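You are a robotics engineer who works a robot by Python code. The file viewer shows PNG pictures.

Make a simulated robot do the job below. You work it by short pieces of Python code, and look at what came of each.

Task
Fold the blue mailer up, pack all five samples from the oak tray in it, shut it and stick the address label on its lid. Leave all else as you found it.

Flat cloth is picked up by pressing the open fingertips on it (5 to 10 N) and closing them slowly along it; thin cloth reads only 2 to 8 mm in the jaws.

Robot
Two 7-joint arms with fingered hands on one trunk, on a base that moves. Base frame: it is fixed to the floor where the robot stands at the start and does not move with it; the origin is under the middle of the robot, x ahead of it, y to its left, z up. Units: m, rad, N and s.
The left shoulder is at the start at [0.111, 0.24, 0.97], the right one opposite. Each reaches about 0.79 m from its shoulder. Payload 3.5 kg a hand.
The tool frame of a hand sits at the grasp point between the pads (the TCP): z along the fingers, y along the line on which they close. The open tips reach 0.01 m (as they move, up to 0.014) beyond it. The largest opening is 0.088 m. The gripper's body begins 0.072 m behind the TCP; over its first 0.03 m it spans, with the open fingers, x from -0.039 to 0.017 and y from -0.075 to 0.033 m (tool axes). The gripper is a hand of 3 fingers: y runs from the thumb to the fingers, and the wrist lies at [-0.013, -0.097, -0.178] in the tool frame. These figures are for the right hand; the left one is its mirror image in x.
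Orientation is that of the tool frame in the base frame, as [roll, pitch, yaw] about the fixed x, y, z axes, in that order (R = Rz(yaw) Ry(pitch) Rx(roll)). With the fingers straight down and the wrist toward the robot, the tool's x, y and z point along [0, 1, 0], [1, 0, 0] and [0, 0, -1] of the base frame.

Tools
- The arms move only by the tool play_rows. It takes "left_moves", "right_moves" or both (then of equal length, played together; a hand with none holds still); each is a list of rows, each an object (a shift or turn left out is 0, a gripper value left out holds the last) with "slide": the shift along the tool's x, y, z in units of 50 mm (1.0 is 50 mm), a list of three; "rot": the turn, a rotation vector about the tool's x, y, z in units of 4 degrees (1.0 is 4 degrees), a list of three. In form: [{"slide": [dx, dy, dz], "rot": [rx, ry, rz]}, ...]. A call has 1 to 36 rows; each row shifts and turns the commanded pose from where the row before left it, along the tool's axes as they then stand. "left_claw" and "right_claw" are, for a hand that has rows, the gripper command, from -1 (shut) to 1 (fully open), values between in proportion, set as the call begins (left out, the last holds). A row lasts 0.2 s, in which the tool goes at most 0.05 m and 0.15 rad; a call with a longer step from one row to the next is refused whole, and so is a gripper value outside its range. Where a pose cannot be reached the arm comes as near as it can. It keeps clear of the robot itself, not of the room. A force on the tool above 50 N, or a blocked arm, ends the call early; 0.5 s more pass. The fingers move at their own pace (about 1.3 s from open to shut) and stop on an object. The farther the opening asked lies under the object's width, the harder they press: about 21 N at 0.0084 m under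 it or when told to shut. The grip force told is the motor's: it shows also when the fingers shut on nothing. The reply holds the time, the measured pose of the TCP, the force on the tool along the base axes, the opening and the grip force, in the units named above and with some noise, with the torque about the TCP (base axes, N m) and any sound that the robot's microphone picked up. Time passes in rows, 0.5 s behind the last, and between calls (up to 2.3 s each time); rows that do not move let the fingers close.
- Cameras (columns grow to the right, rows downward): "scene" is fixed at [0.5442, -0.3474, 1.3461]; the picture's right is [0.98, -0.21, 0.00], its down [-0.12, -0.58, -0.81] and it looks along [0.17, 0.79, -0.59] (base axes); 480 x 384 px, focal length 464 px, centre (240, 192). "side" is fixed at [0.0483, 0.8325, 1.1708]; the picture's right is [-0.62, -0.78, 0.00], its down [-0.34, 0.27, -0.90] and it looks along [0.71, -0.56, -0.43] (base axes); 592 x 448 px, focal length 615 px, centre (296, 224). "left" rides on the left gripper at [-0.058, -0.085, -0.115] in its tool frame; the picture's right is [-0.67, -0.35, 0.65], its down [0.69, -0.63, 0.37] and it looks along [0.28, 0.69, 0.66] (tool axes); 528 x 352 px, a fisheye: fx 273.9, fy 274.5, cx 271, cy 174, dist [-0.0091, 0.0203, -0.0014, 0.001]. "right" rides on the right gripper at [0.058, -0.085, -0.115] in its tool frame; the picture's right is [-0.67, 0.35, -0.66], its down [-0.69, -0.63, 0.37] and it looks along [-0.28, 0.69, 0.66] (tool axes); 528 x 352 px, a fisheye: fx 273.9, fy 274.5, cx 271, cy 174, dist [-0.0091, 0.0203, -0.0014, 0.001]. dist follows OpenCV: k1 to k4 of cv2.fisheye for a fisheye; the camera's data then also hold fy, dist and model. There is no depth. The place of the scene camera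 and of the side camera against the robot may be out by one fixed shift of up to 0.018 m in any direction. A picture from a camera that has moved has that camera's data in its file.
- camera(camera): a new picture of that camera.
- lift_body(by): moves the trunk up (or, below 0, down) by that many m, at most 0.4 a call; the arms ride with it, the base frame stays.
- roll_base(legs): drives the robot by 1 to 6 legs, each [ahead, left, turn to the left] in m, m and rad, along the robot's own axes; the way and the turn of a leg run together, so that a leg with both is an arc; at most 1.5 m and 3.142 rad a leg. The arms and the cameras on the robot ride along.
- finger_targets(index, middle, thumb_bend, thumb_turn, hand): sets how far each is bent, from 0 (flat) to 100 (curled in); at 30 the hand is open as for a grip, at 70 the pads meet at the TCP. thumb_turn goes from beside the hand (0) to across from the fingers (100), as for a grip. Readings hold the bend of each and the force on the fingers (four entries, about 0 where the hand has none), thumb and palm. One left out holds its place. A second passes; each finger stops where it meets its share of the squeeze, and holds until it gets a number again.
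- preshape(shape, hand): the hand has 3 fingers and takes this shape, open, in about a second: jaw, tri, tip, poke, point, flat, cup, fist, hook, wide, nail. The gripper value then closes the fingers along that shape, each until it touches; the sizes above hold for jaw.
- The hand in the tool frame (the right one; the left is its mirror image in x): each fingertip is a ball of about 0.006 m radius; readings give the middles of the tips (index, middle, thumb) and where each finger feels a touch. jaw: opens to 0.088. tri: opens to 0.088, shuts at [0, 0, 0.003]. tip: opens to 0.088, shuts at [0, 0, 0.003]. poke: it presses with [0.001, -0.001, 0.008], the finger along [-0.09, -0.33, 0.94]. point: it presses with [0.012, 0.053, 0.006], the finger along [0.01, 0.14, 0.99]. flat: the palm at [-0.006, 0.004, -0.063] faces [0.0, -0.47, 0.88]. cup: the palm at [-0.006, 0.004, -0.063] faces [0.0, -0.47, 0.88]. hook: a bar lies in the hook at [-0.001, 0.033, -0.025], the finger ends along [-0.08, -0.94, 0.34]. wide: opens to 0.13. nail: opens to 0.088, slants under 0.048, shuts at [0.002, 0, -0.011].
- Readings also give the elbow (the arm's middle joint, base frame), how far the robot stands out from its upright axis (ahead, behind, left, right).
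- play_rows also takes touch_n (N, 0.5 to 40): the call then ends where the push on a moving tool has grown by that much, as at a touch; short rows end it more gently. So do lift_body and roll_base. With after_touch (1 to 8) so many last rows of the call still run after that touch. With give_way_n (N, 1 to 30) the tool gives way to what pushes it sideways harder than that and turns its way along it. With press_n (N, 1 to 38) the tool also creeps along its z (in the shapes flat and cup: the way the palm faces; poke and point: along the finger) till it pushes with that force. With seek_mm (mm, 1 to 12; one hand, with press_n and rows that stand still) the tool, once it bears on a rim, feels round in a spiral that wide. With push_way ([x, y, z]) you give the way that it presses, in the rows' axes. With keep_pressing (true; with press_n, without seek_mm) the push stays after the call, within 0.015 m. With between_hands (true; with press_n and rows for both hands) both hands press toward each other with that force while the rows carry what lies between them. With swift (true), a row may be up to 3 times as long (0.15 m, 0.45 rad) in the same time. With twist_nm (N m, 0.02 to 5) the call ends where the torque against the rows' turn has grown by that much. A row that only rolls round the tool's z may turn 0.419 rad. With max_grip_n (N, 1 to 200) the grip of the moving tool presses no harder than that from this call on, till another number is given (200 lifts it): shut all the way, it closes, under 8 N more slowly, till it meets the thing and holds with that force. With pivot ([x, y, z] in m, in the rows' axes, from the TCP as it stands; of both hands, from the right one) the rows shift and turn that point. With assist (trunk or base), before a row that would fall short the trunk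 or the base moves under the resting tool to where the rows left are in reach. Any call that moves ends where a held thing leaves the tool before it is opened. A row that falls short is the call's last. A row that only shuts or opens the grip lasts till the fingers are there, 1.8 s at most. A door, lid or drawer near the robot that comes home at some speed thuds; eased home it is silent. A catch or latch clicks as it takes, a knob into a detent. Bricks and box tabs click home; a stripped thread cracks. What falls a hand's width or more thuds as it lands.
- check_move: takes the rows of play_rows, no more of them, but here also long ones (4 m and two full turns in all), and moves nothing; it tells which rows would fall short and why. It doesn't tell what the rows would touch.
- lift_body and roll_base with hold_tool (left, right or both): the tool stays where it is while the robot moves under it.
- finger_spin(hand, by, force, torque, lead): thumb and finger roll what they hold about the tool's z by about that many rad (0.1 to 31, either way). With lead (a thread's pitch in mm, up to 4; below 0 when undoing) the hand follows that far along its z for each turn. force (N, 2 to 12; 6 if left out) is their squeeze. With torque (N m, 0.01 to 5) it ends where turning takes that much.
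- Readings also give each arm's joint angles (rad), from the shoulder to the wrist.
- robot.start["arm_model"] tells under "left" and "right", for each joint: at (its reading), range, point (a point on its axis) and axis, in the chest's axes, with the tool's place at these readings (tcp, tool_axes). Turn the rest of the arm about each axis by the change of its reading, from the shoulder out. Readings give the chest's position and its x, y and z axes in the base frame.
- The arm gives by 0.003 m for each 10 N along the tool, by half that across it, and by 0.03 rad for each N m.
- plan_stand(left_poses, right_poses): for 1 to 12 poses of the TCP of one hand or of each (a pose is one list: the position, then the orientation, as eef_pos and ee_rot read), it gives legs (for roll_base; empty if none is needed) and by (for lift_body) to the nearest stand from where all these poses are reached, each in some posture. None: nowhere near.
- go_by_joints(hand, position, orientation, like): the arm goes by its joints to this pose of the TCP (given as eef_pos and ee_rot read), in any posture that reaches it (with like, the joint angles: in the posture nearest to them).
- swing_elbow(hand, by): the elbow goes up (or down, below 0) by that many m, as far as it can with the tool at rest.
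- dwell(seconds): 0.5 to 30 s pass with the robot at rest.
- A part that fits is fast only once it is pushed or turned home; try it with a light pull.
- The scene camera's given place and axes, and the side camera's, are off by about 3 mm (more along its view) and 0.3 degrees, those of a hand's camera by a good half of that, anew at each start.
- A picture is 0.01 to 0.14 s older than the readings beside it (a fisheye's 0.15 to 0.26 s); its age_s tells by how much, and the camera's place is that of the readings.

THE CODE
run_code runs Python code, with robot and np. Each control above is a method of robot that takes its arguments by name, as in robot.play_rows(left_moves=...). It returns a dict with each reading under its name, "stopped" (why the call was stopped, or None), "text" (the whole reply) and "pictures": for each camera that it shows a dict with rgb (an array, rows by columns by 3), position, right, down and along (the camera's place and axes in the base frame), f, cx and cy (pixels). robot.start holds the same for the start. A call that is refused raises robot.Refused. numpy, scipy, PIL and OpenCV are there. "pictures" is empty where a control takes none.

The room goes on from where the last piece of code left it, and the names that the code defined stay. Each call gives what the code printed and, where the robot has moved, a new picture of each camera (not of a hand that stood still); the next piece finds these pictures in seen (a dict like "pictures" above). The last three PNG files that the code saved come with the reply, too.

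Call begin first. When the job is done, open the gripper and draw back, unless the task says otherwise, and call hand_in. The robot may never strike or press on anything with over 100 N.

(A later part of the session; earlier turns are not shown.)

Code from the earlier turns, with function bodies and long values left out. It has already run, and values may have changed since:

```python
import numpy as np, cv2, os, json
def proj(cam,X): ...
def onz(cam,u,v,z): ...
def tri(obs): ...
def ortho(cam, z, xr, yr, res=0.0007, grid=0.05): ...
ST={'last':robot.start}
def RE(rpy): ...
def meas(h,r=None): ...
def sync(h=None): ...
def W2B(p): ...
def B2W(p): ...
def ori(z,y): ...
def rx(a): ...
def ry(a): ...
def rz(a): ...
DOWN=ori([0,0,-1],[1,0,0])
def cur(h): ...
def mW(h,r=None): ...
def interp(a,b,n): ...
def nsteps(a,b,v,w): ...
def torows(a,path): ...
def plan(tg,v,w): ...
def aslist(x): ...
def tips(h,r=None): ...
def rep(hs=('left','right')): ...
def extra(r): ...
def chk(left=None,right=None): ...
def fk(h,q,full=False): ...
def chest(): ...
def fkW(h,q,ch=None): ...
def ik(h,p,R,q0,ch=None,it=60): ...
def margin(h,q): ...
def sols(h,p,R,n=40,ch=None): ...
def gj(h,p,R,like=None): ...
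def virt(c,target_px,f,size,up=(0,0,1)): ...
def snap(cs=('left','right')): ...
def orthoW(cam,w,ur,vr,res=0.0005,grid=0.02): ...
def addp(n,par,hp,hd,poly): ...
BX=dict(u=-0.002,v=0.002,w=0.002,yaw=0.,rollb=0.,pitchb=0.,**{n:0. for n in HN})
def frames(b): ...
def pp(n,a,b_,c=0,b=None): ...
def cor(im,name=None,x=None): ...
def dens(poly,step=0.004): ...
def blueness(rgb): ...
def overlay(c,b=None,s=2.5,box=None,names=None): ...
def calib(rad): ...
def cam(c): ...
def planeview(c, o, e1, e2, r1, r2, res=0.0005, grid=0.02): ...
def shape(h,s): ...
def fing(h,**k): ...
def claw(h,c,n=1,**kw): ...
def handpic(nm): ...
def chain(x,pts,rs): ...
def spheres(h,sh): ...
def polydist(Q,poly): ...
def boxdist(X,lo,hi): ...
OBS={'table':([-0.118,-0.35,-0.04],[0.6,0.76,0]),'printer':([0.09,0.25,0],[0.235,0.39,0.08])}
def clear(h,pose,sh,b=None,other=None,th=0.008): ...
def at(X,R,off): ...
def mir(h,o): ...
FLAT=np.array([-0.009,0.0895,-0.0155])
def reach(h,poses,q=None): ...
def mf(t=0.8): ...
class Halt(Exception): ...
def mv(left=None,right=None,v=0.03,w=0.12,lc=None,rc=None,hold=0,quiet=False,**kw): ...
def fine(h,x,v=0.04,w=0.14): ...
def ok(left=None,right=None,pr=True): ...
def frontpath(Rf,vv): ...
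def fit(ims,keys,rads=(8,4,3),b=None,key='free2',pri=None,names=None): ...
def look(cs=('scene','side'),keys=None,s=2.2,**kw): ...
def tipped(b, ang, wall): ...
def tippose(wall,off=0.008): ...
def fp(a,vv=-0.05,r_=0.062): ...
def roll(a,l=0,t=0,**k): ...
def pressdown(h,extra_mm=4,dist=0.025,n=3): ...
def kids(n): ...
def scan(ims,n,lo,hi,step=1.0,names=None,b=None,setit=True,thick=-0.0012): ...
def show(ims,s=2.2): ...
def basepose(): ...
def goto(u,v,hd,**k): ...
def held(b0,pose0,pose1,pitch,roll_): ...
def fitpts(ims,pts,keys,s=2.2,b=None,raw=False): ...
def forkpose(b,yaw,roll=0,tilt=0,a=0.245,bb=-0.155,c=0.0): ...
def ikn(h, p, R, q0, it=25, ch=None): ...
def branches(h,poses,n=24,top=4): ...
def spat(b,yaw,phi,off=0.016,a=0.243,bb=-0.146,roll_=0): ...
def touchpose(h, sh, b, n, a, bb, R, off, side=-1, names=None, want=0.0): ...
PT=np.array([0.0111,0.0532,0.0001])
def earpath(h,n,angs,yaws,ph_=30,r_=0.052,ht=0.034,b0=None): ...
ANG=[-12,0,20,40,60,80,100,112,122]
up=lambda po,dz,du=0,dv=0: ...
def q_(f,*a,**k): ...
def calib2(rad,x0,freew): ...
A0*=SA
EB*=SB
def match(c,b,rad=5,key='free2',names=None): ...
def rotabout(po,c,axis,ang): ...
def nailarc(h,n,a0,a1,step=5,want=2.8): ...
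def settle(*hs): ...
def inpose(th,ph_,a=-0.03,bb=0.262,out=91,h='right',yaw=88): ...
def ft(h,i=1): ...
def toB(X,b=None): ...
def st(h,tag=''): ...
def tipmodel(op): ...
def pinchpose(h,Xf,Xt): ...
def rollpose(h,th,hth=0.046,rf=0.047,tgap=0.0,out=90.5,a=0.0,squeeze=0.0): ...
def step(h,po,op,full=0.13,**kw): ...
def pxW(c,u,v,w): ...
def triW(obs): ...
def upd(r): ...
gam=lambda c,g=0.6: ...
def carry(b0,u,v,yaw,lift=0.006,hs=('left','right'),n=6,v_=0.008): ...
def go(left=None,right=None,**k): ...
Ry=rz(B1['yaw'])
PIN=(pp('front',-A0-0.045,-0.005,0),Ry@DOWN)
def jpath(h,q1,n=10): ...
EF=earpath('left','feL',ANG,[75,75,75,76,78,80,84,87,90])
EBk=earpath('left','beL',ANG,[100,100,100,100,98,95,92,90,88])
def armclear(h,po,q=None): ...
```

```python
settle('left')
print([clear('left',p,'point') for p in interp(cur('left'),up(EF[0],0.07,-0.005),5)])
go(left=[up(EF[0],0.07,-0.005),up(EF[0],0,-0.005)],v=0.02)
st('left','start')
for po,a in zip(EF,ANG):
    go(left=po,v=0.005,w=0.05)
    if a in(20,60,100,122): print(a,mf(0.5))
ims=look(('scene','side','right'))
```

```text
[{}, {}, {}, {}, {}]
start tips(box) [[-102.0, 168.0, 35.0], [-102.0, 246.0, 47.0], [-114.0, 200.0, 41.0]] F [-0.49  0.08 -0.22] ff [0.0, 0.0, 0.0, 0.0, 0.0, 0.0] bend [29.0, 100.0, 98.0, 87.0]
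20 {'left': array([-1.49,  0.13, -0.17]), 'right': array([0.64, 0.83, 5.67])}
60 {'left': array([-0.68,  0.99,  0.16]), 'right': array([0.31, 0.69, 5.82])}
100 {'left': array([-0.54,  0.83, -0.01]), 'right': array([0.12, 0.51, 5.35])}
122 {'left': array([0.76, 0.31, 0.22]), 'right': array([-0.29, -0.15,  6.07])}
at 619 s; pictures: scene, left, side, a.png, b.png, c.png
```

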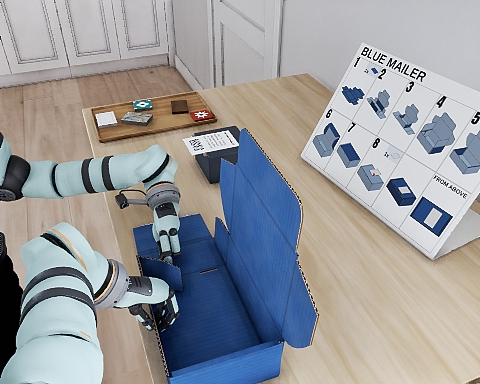

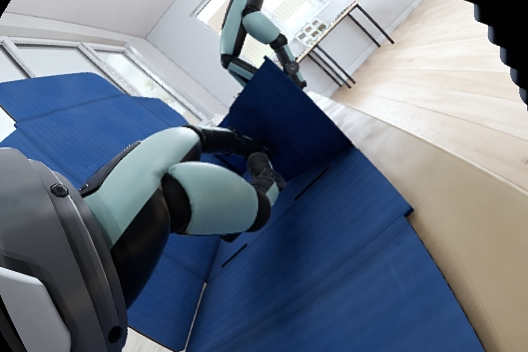

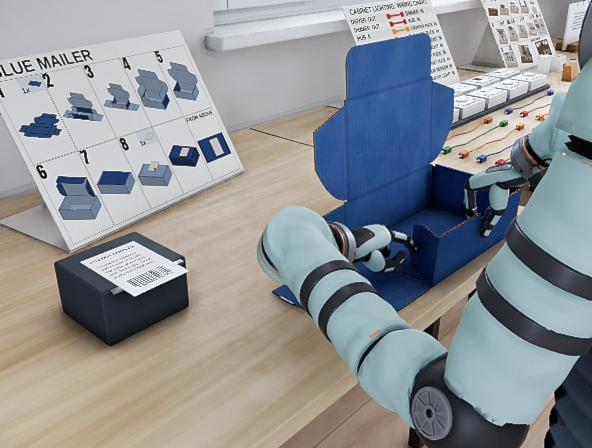

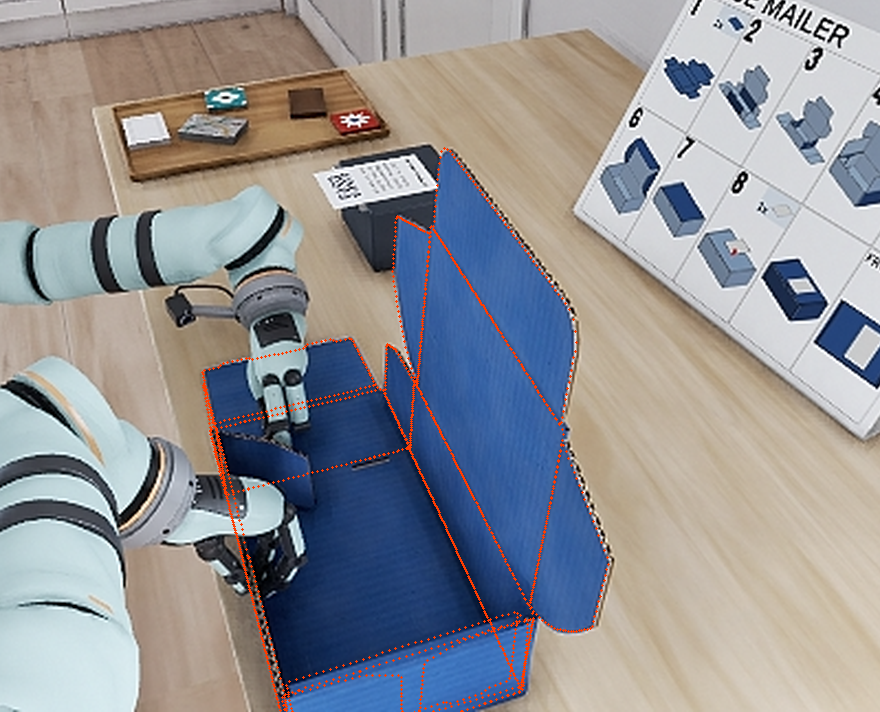

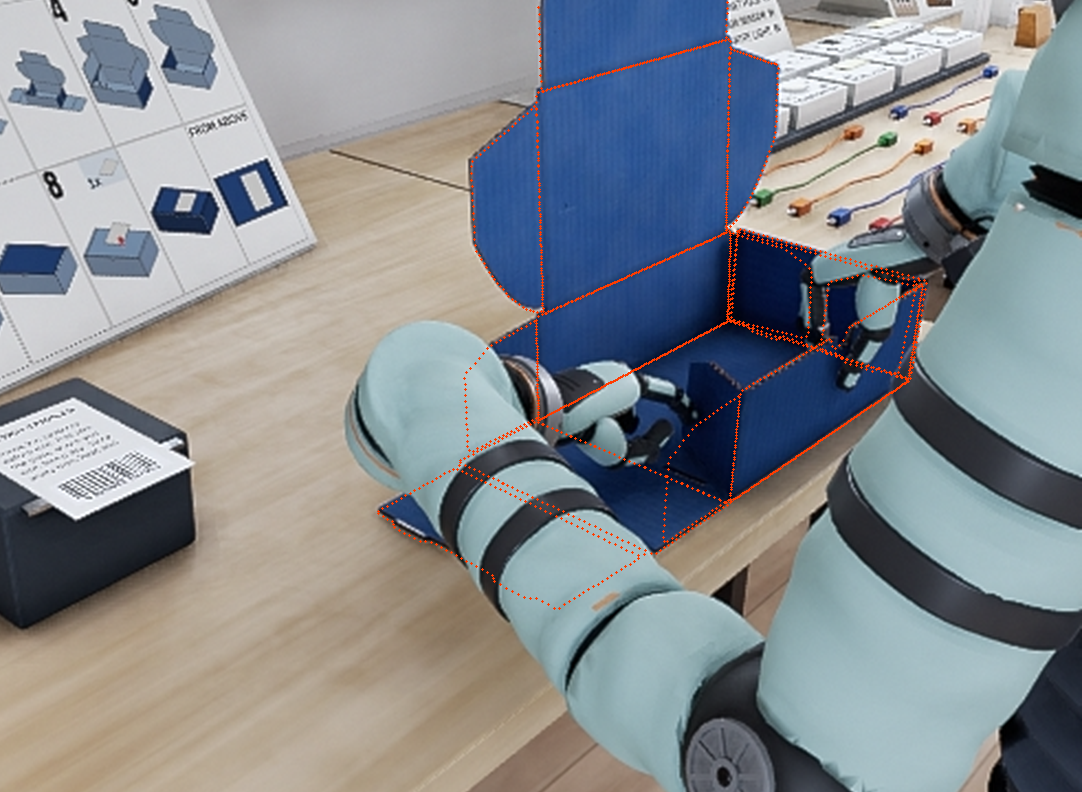

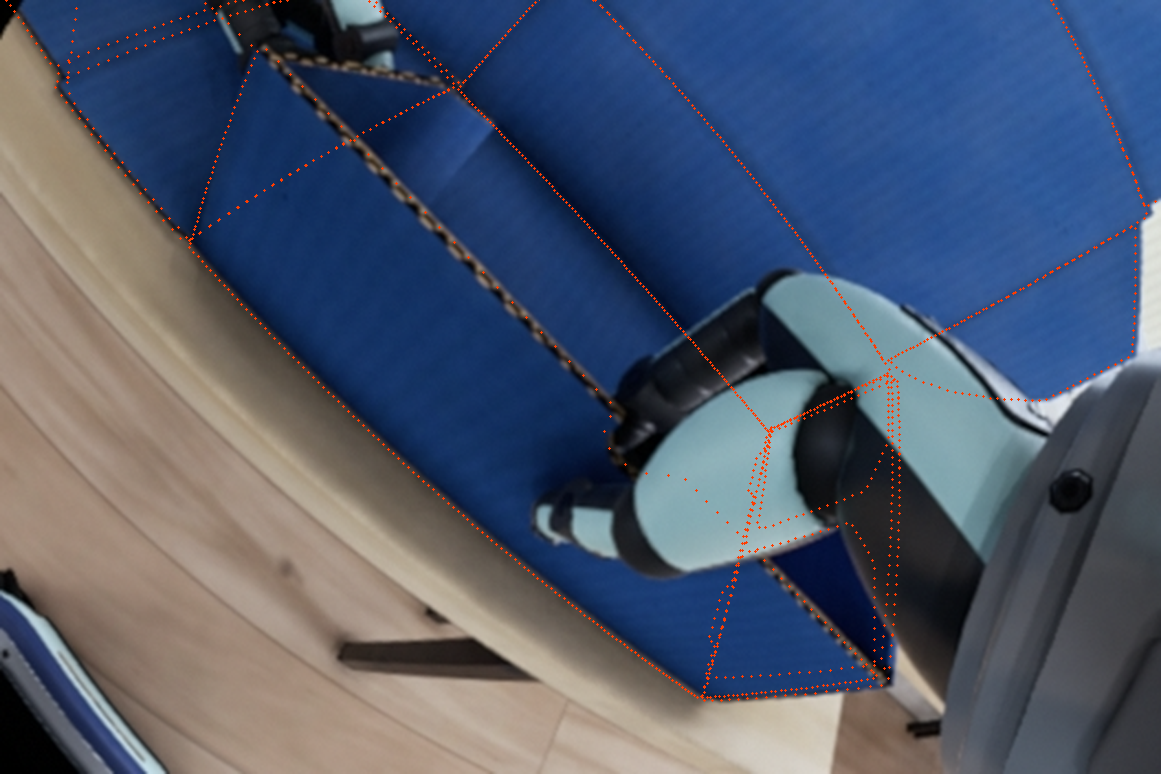

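```python
go(left=[EF[7],EF[6],EF[5],up(EF[5],0.03,0,0.035)],v=0.012)
BX['feL']=82
EBk=[]
for a,y,ph in zip(ANG,[92,92,92,92,92,92,90,90,88],[12,12,12,13,15,18,22,24,25]):
    b=dict(BX,beL=a);R=rz(BX['yaw']-y)@ry(-ph)@DOWN
    po=touchpose('left','point',b,'beL',A0+0.032,EB+0.053,R,mir('left',PT),want=0.5);EBk.append(po)
    print(a,po[0],clear('left',po,'point',b,th=0.035),armclear('left',po)[:2])
pre=[(np.array([0.0,0.17,0.07]),EBk[0][1]),(np.array([0.10,0.17,0.06]),EBk[0][1]),up(EBk[0],0.005,0.006,0.02),up(EBk[0],0,0.004)]
P=[cur('left')]+pre
for a,b in zip(P,P[1:]):
    print([clear('left',p,'point',th=0.025) for p in interp(a,b,3)])
print(ok(left=pre+EBk))
ims=look(keys=['feL'],rads=(10,6,3),names=['feL'])
```

```text
-12 [0.1022 0.1001 0.0213] {'beL': ('index', -0.4), 'outL': ('index', 33.4), 'table': ('index', 26.4)} ({'table': 120, 'printer': 45, 'label': 46}, np.float64(0.0))
0 [0.0886 0.1044 0.0223] {'beL': ('index', -0.4), 'outL': ('index', 27.4), 'table': ('index', 27.3)} ({'table': 116, 'printer': 46, 'label': 45}, np.float64(0.0001))
20 [0.068  0.1045 0.0237] {'beL': ('index', 0.2), 'outL': ('index', 26.7), 'table': ('index', 28.7)} ({'table': 110, 'printer': 50, 'label': 48}, np.float64(0.0))
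40 [0.0505 0.098  0.024 ] {'beL': ('index', 0.2), 'outL': ('index', 27.9), 'table': ('index', 29.9)} ({'table': 105, 'printer': 54, 'label': 49}, np.float64(0.0))
60 [0.0363 0.0856 0.0231] {'beL': ('index', 0.2), 'wingL': ('palm', 34.9), 'outL': ('index', 28.8), 'table': ('index', 30.8)} ({'table': 98, 'printer': 56, 'label': 50}, np.float64(0.0))
80 [0.0269 0.0687 0.0211] {'base': ('index', 32.5), 'feL': ('index', 28.7), 'beL': ('index', 0.2), 'wingL': ('palm', 32.8), 'outL': ('index', 29.4), 'table': ('index', 31.4)} ({'table': 90, 'printer': 56, 'label': 50}, np.float64(0.0))
100 [0.0218 0.0496 0.0178] {'base': ('index', 29.6), 'feL': ('index', 24.3), 'beL': ('index', 0.2), 'wingL': ('palm', 30.8), 'outL': ('index', 29.8), 'table': ('index', 31.6)} ({'table': 80, 'printer': 56, 'label': 49}, np.float64(0.0))
112 [0.0229 0.0377 0.016 ] {'base': ('index', 29.5), 'back': ('middle', 34.3), 'feL': ('thumb', 23.4), 'beL': ('index', 0.2), 'wingL': ('palm', 26.5), 'outL': ('thumb', 28.5), 'table': ('thumb', 30.5)} ({'table': 75, 'printer': 54, 'label': 49}, np.float64(0.0))
122 [0.0239 0.0288 0.0149] {'base': ('index', 29.3), 'back': ('middle', 28.5), 'feL': ('thumb', 23.4), 'beL': ('index', 0.1), 'wingL': ('palm', 23.8), 'outL': ('thumb', 27.4), 'table': ('thumb', 29.4)} ({'table': 71, 'printer': 59, 'label': 54}, np.float64(0.0))
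[{}, {}, {}]
[{}, {}, {}]
[{}, {'beL': ('index', 20.9)}, {'beL': ('index', 20.2)}]
[{'beL': ('index', 18.7)}, {'beL': ('index', 18.0)}, {'beL': ('thumb', 16.6)}]
True
{'feL': 82.0} med res 0.00 {}
at 622 s; pictures: scene, left, side, a.png, b.png
```

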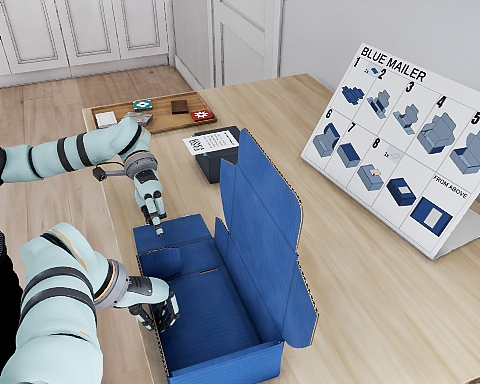

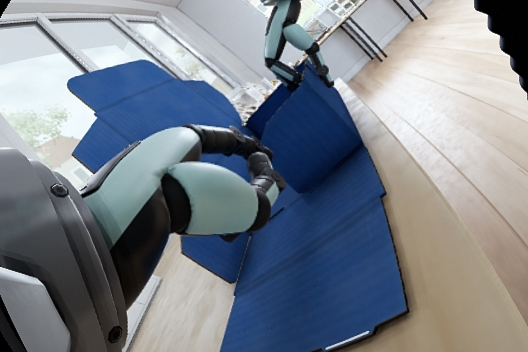

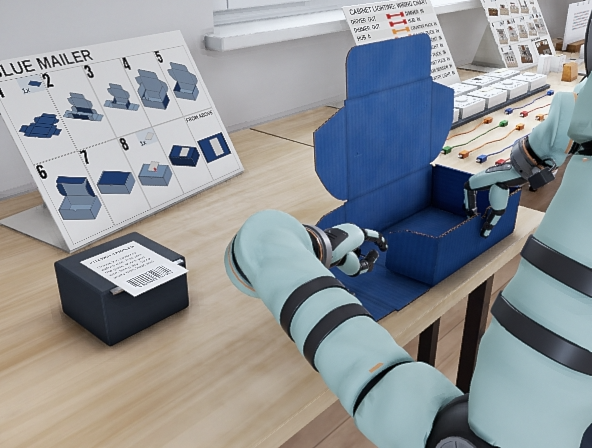

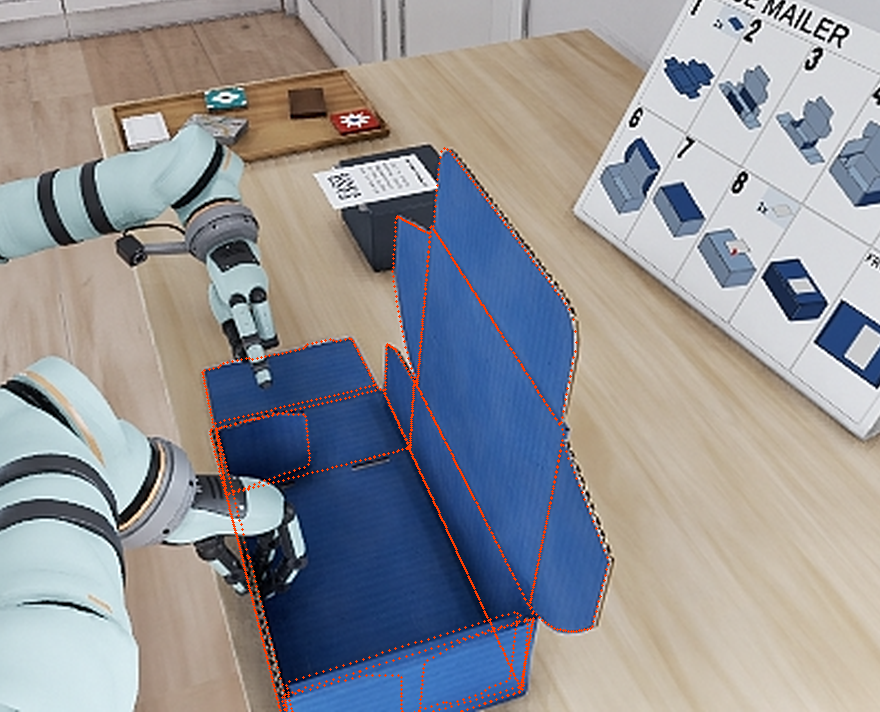

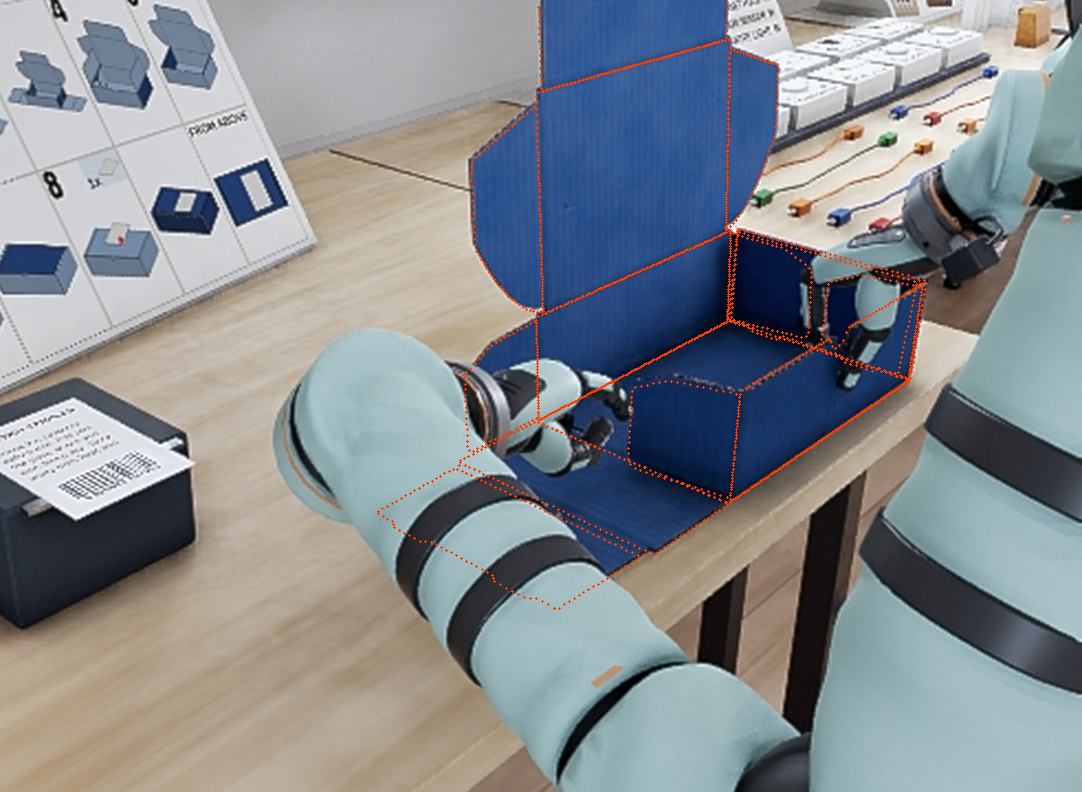

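```python
go(left=pre,v=0.018)
st('left','start')
for po,a in zip(EBk,ANG):
    go(left=po,v=0.005,w=0.05)
    if a in(20,60,100,122): print(a,mf(0.5))
ims=look(('scene','side'))
go(left=[EBk[7],EBk[6],EBk[5],up(EBk[5],0.03,-0.01,0.035)],v=0.012)
BX['beL']=82
ims+=[cam('scene')];show(ims)
```

```text
start tips(box) [[108.0, 166.0, 27.0], [129.0, 234.0, 62.0], [104.0, 197.0, 44.0]] F [ 0.06 -0.34 -0.16] ff [0.0, 0.0, 0.0, 0.1, 0.1, 0.1] bend [29.0, 100.0, 98.0, 87.0]
20 {'left': array([ 1.15, -0.01, -0.02]), 'right': array([-0.09,  0.5 ,  5.94])}
60 {'left': array([0.79, 0.14, 0.14]), 'right': array([0.03, 0.82, 5.52])}
100 {'left': array([-0.02,  1.06, -0.57]), 'right': array([0.57, 1.17, 4.59])}
122 {'left': array([-0.93,  0.56,  0.1 ]), 'right': array([ 0.19, -0.67,  5.44])}
at 641 s; pictures: scene, left, side, a.png, b.png, c.png
```

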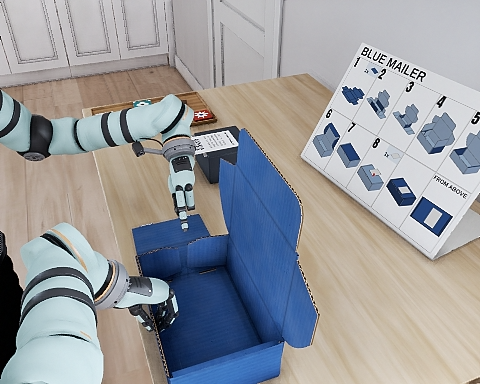

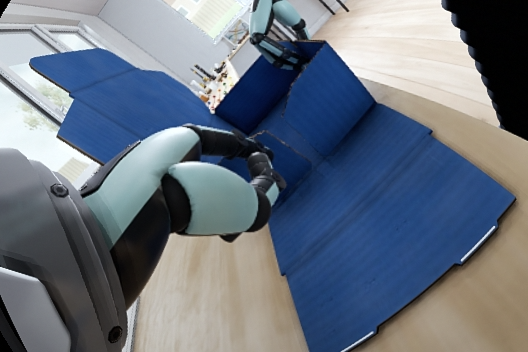

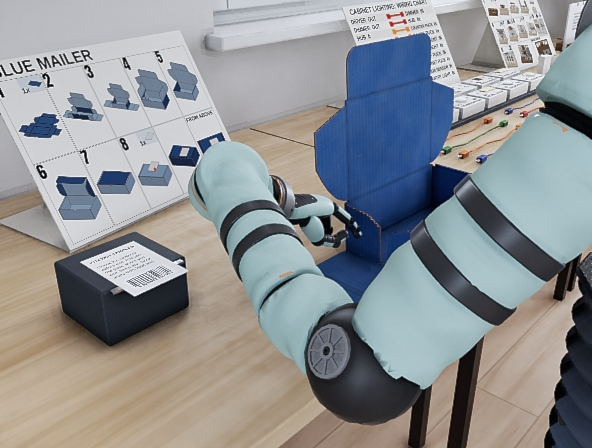

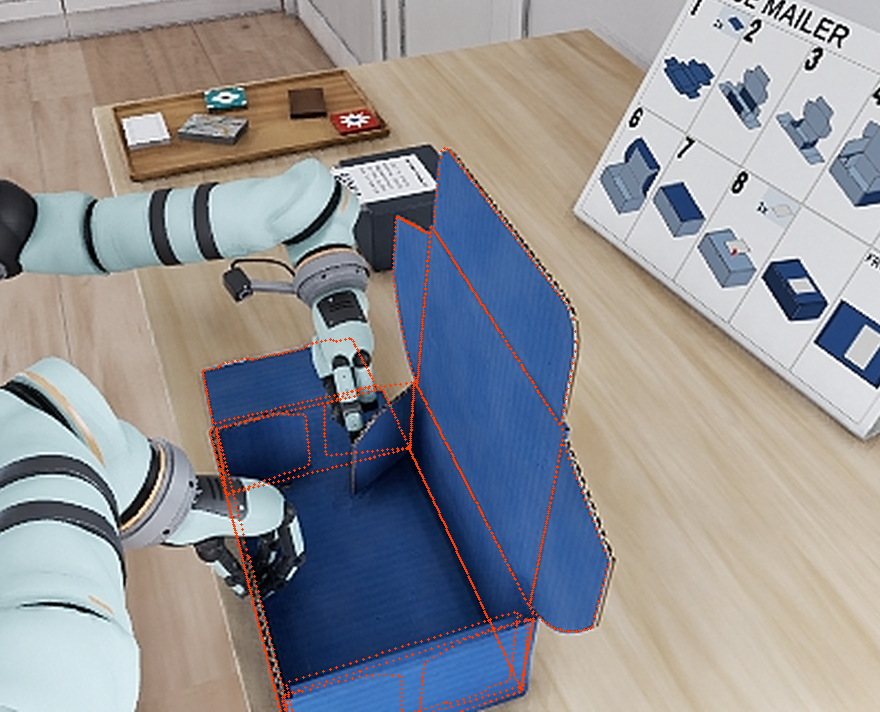

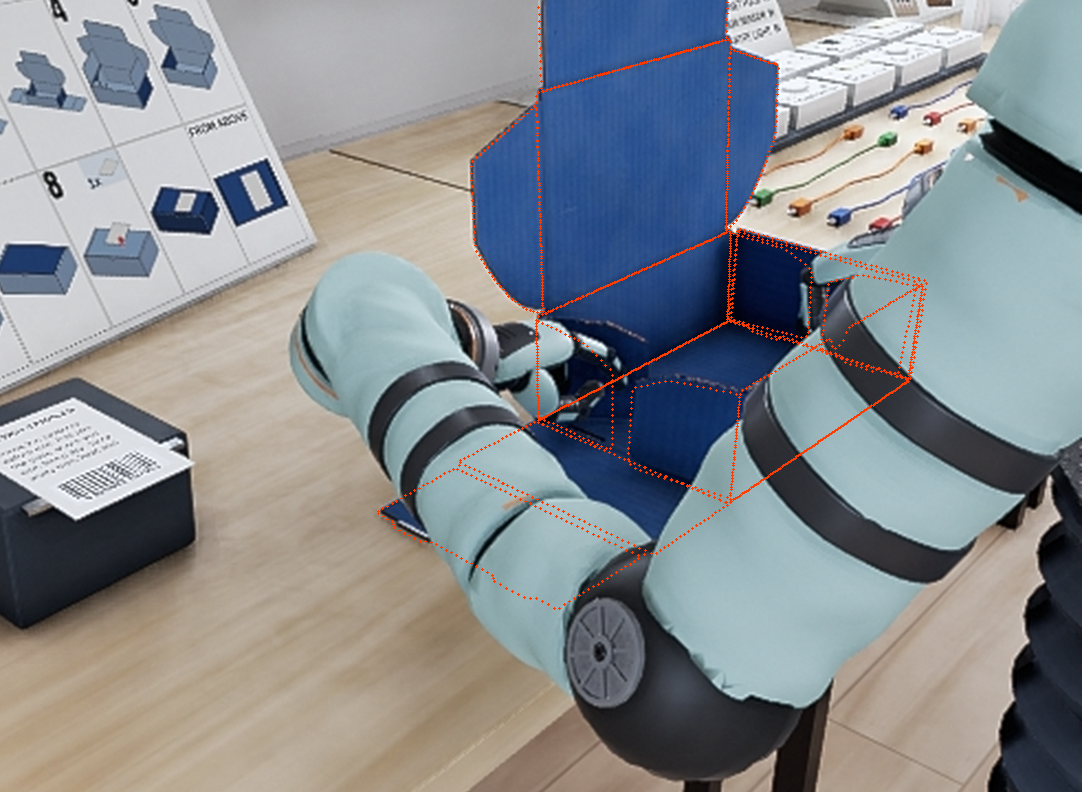

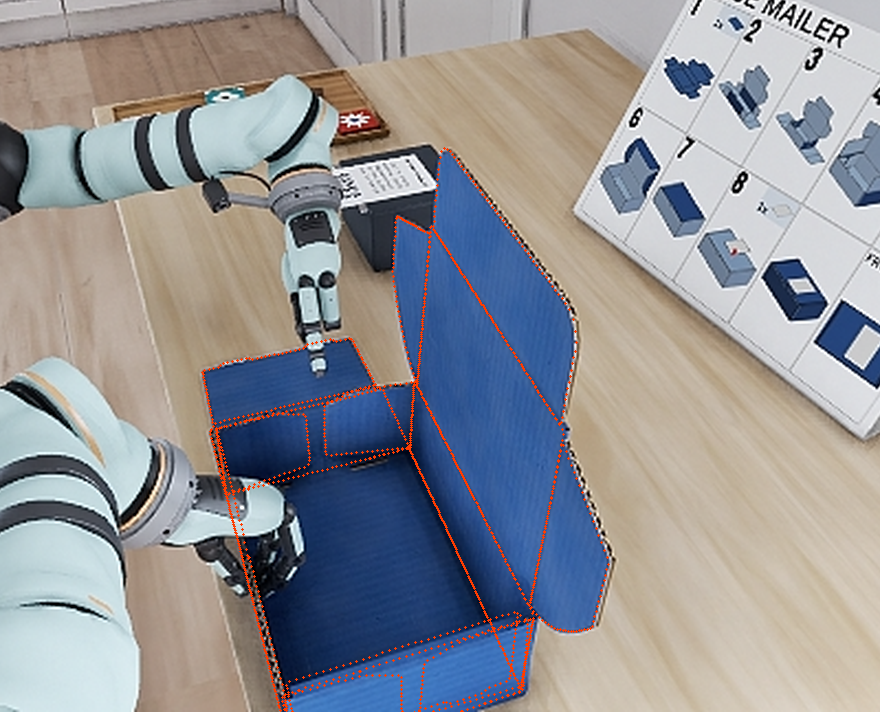

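```python
B1=dict(BX)
Rf=rz(BX['yaw']-82)@ry(-20)@DOWN
X=pp('inL',-0.04,0.246);X[2]=0.012
UN=at(X,Rf,mir('left',FLAT));dirb=frames(BX)['base'][0][:,1]
UN0=(UN[0]+0.06*dirb,Rf)
print(UN,clear('left',UN0,'flat',th=0.03),armclear('left',UN0)[:2])
bt=dict(BX)
go(left=[up(cur('left'),0.03,-0.03,0.03),up(UN0,0.09)],v=0.02)
shape('left','flat')
go(left=[up(UN0,0.02)],v=0.015);go(left=UN0,v=0.006)
st('left')
TILT=(rotabout(PIN,pp('base',A0,0),Ry@[0,1,0],13)[0],Ry@ry(8)@DOWN)
print(TILT,ok(right=TILT))
ims=look()
```

```text
(array([-0.0711,  0.2088, -0.0332]), array([[ 0.9937,  0.1051,  0.0383],
       [ 0.1119, -0.9338, -0.3399],
       [ 0.    ,  0.342 , -0.9397]])) {'inL': ('middle', 17.8), 'table': ('index', 4.8)} ({'table': 46, 'printer': 138, 'label': 111}, np.float64(0.0003))
 tips(box) [[-61.0, 311.0, 12.0], [-41.0, 305.0, 6.0], [-90.0, 346.0, 19.0]] F [-0.05  0.25 -0.03] ff [0.1, 0.1, 0.0, 0.1, 0.0, 0.0] bend [0.0, 1.0, 70.0, 0.0]
(array([-0.0828, -0.1188,  0.0805]), array([[ 0.0275,  0.9899, -0.1391],
       [ 0.9996, -0.0272,  0.0038],
       [ 0.    , -0.1392, -0.9903]])) True
at 648 s; pictures: scene, left, side, a.png, b.png
```

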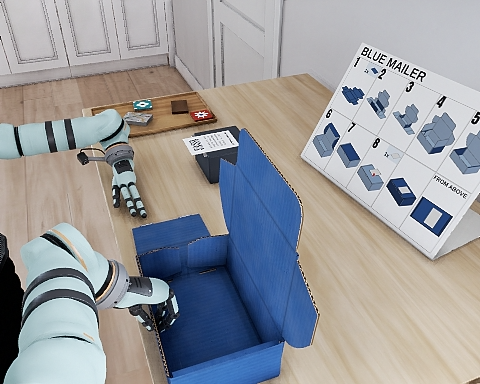

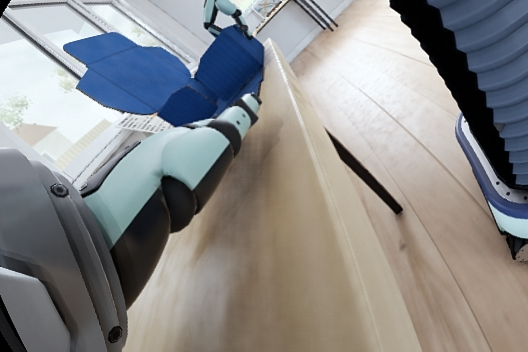

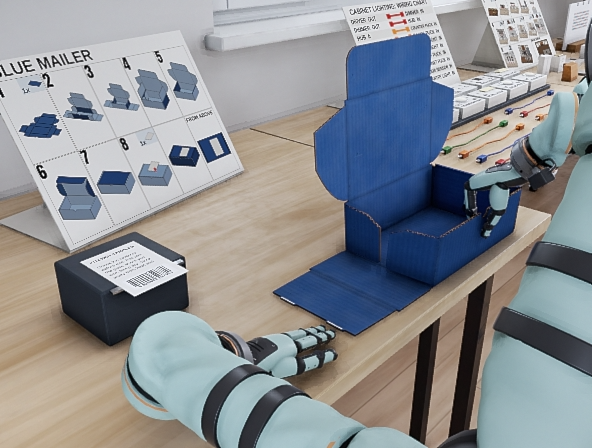

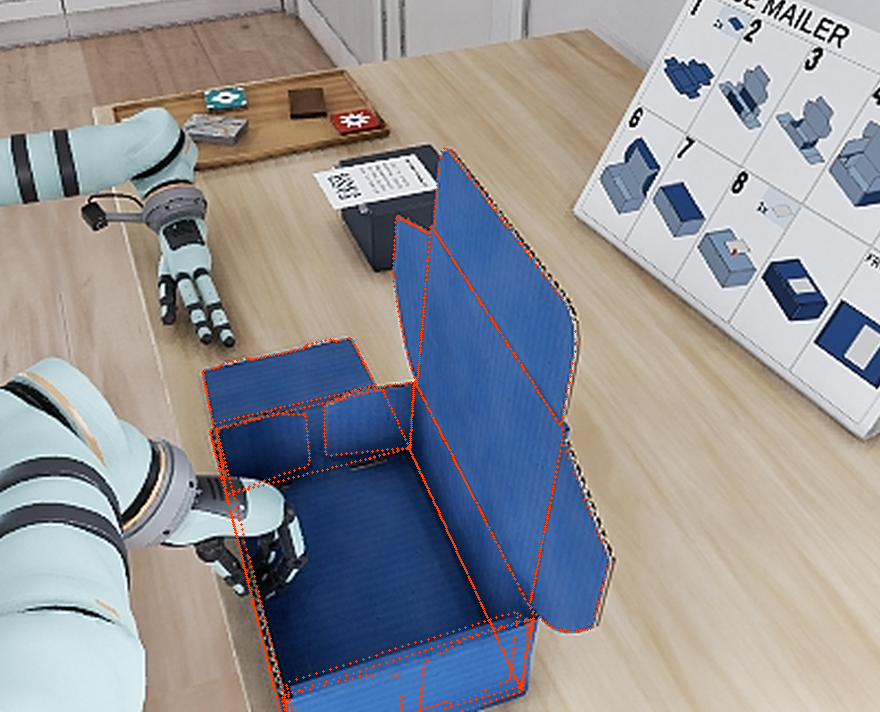

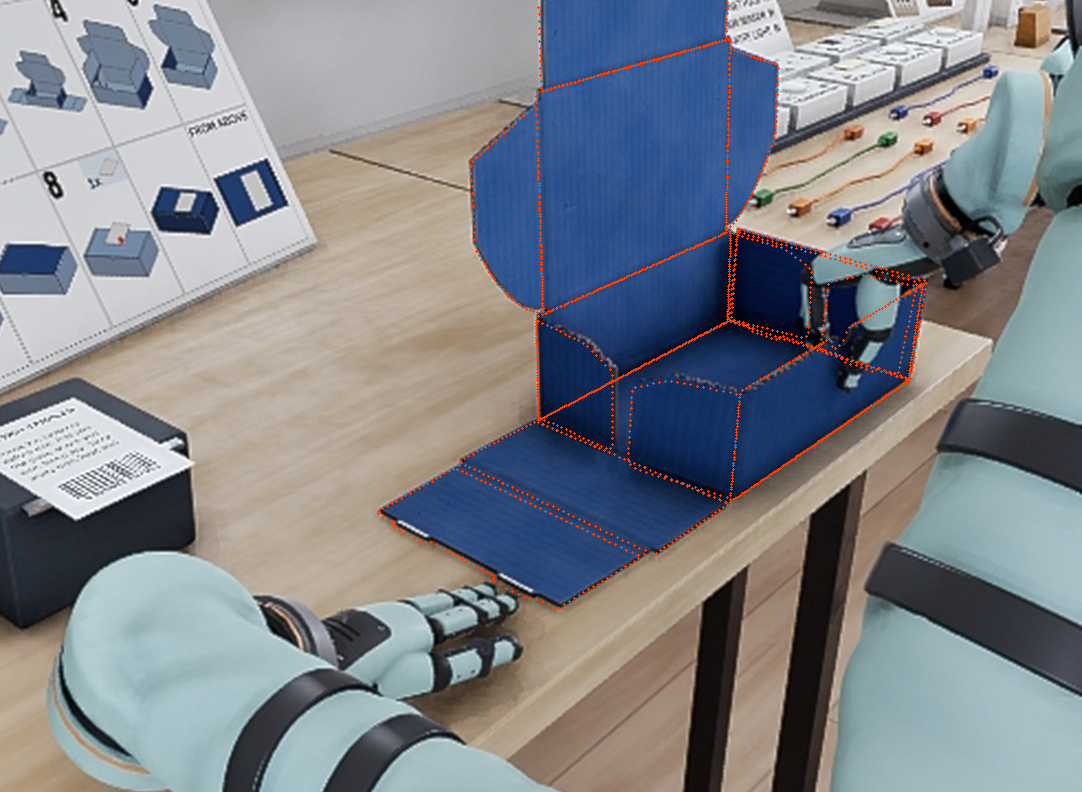

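```python
go(right=[PIN,(rotabout(PIN,pp('base',A0,0),Ry@[0,1,0],6.5)[0],Ry@ry(4)@DOWN),TILT],v=0.005,w=0.03)
print(mf(0.5))
ims=[cam('scene'),cam('side'),cam('left')]
bt=dict(BX,pitchb=13);bt['w']=0.002+A0*np.sin(np.radians(13));bt['u']+=A0*(1-np.cos(np.radians(13)))
fit(ims[:2],['u','v','w','yaw','pitchb','rollb'],rads=(10,6,3),b=bt,names=['inL','outL','tuck','wingL','wingR','lid'])
print([np.round(pp('inL',a,0.275,0,bt),4) for a in(-0.06,-0.04,-0.02)])
_B=dict(BX);BX.update(bt);show(ims);BX.update(_B)
```

```text
{'left': array([-0.03,  0.16, -0.04]), 'right': array([-0.45, -0.46, -0.18])}
{'u': -0.018, 'v': -0.1165, 'w': 0.0223, 'yaw': -1.5, 'pitchb': 14.0, 'rollb': 0.1} med res 0.30 {'tuck': 148, 'lid': 12, 'inL': 102, 'wingR': 94, 'wingL': 83, 'outL': 5}
[array([-0.069 ,  0.16  ,  0.0372]), array([-0.0496,  0.1594,  0.0324]), array([-0.0302,  0.1589,  0.0276])]
at 651 s; pictures: scene, right, side, a.png, b.png, c.png
```

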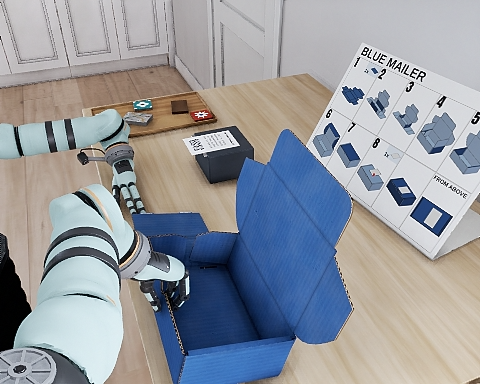

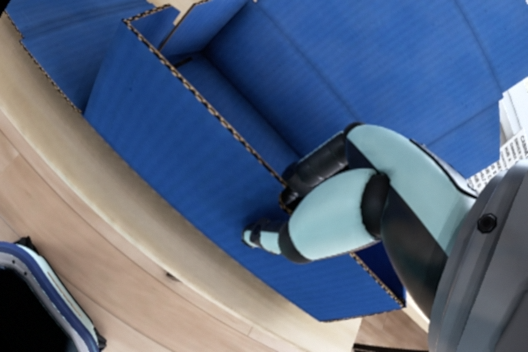

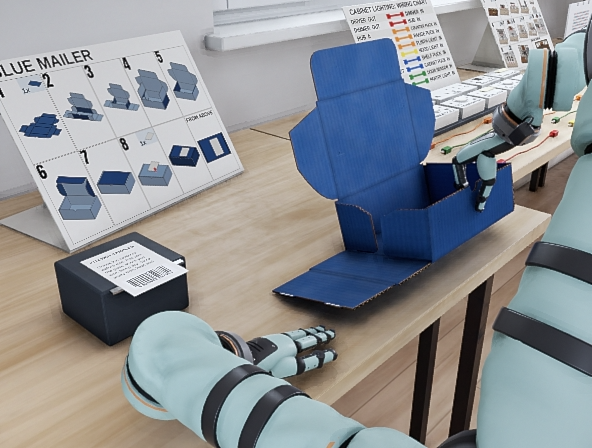

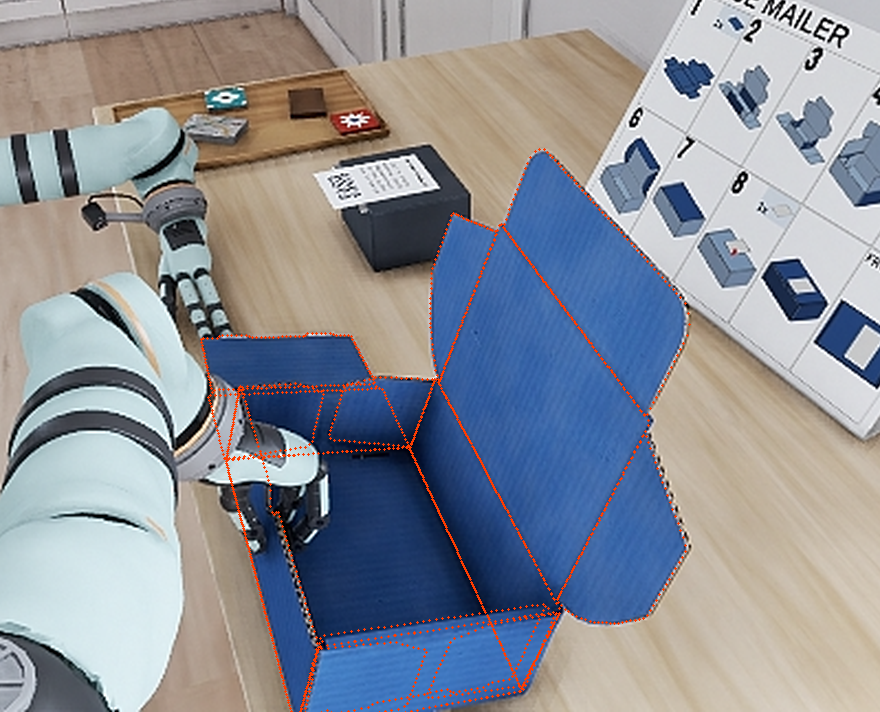

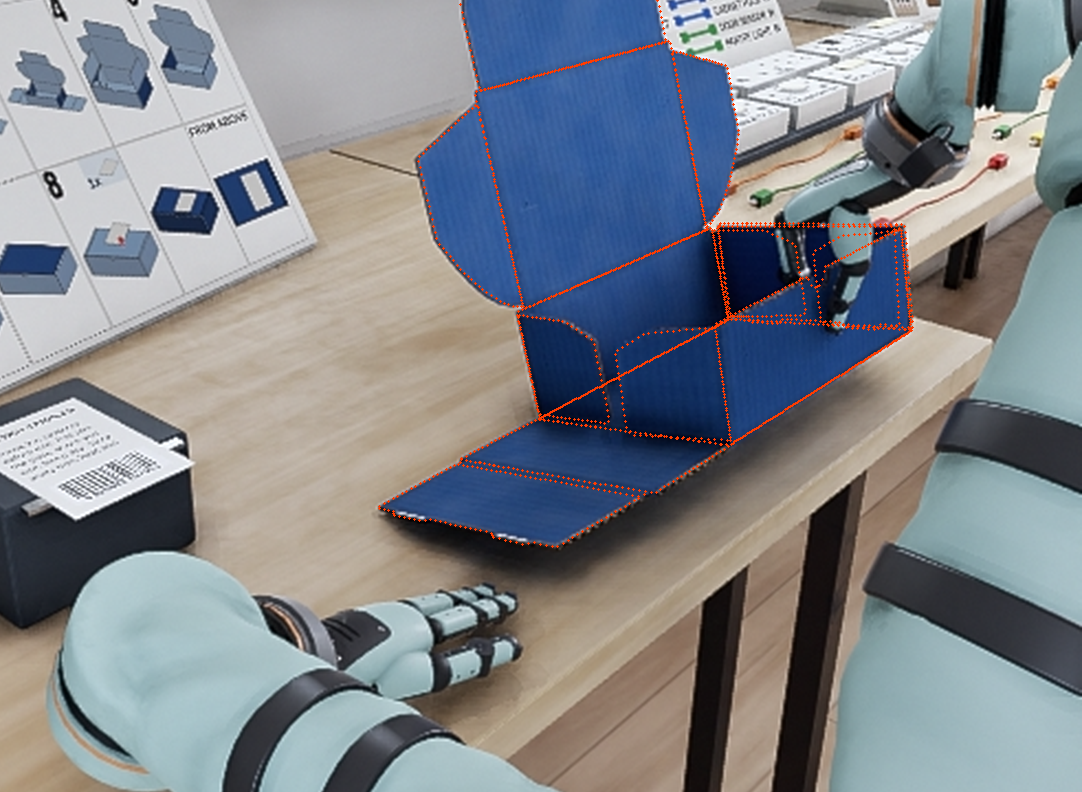

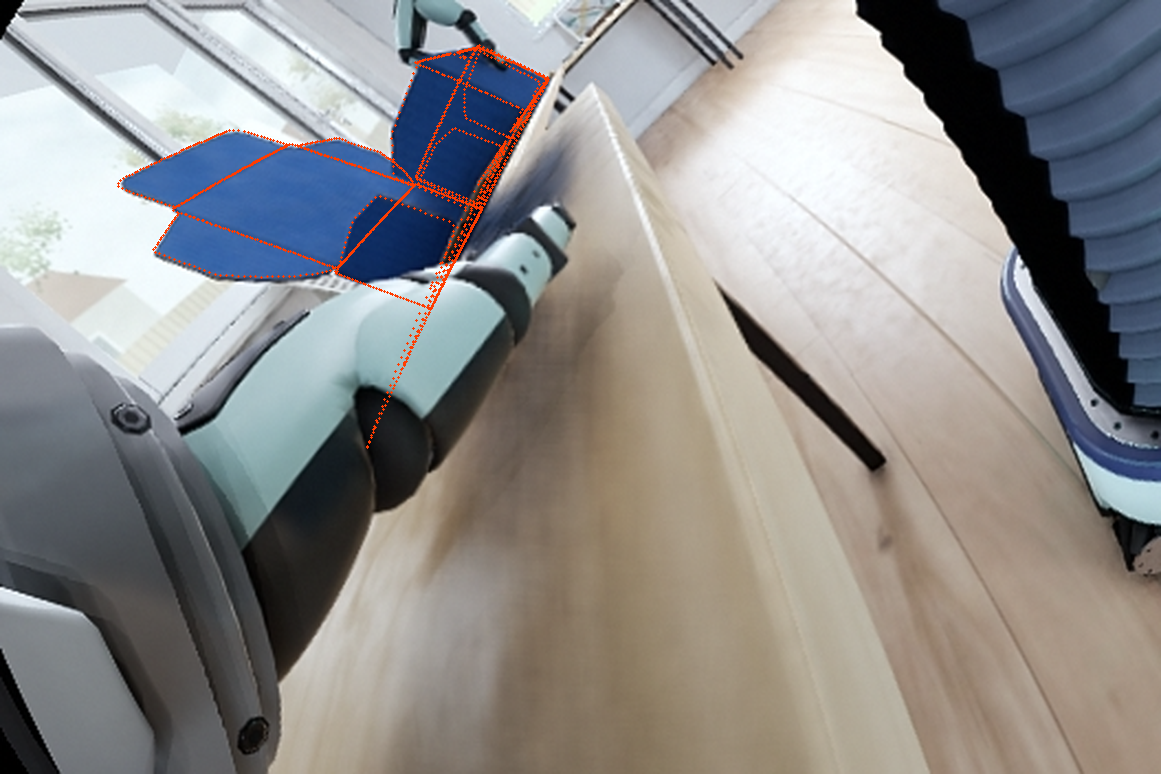

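```python
print(clear('left',UN,'flat',bt,th=0.012))
go(left=UN,v=0.008);print(mf(0.5))
go(right=[(rotabout(PIN,pp('base',A0,0),Ry@[0,1,0],6.5)[0],Ry@ry(4)@DOWN),up(PIN,0.002)],v=0.005,w=0.03)
print(mf(0.5))
pressdown('right',3,n=3.5)
ims=[cam('scene'),cam('side')]
BX['outL']=10
fit(ims,['u','v','yaw','rollb','outL'],rads=(10,6,3),names=['inL','outL','tuck','wingL','wingR','lid']);show(ims)
```

```text
{'inL': ('middle', -4.5), 'table': ('index', 4.8)}
{'left': array([-0.32,  0.28, -0.2 ]), 'right': array([ 0.02, -0.09, -0.28])}
{'left': array([ 0.53,  0.08, -0.81]), 'right': array([-0.2 ,  0.22,  0.31])}
  >> ["stopped in row 3 (right hand): the force on the tool changed by as much as was asked; the commanded pose now lies on the row's line, as far along as the tool got"]
press right [-0.0964 -0.1196  0.0444] [ 0.3  -0.72  5.98] [13.8, 8.5, 0.1, 0.0, 21.8, 0.1]
{'u': -0.0185, 'v': -0.119, 'yaw': -1.8, 'rollb': -0.3, 'outL': 12.9} med res 0.38 {'tuck': 144, 'lid': 9, 'outL': 7, 'inL': 107, 'wingR': 94, 'wingL': 72}
at 659 s; pictures: scene, right, left, side, a.png, b.png
```

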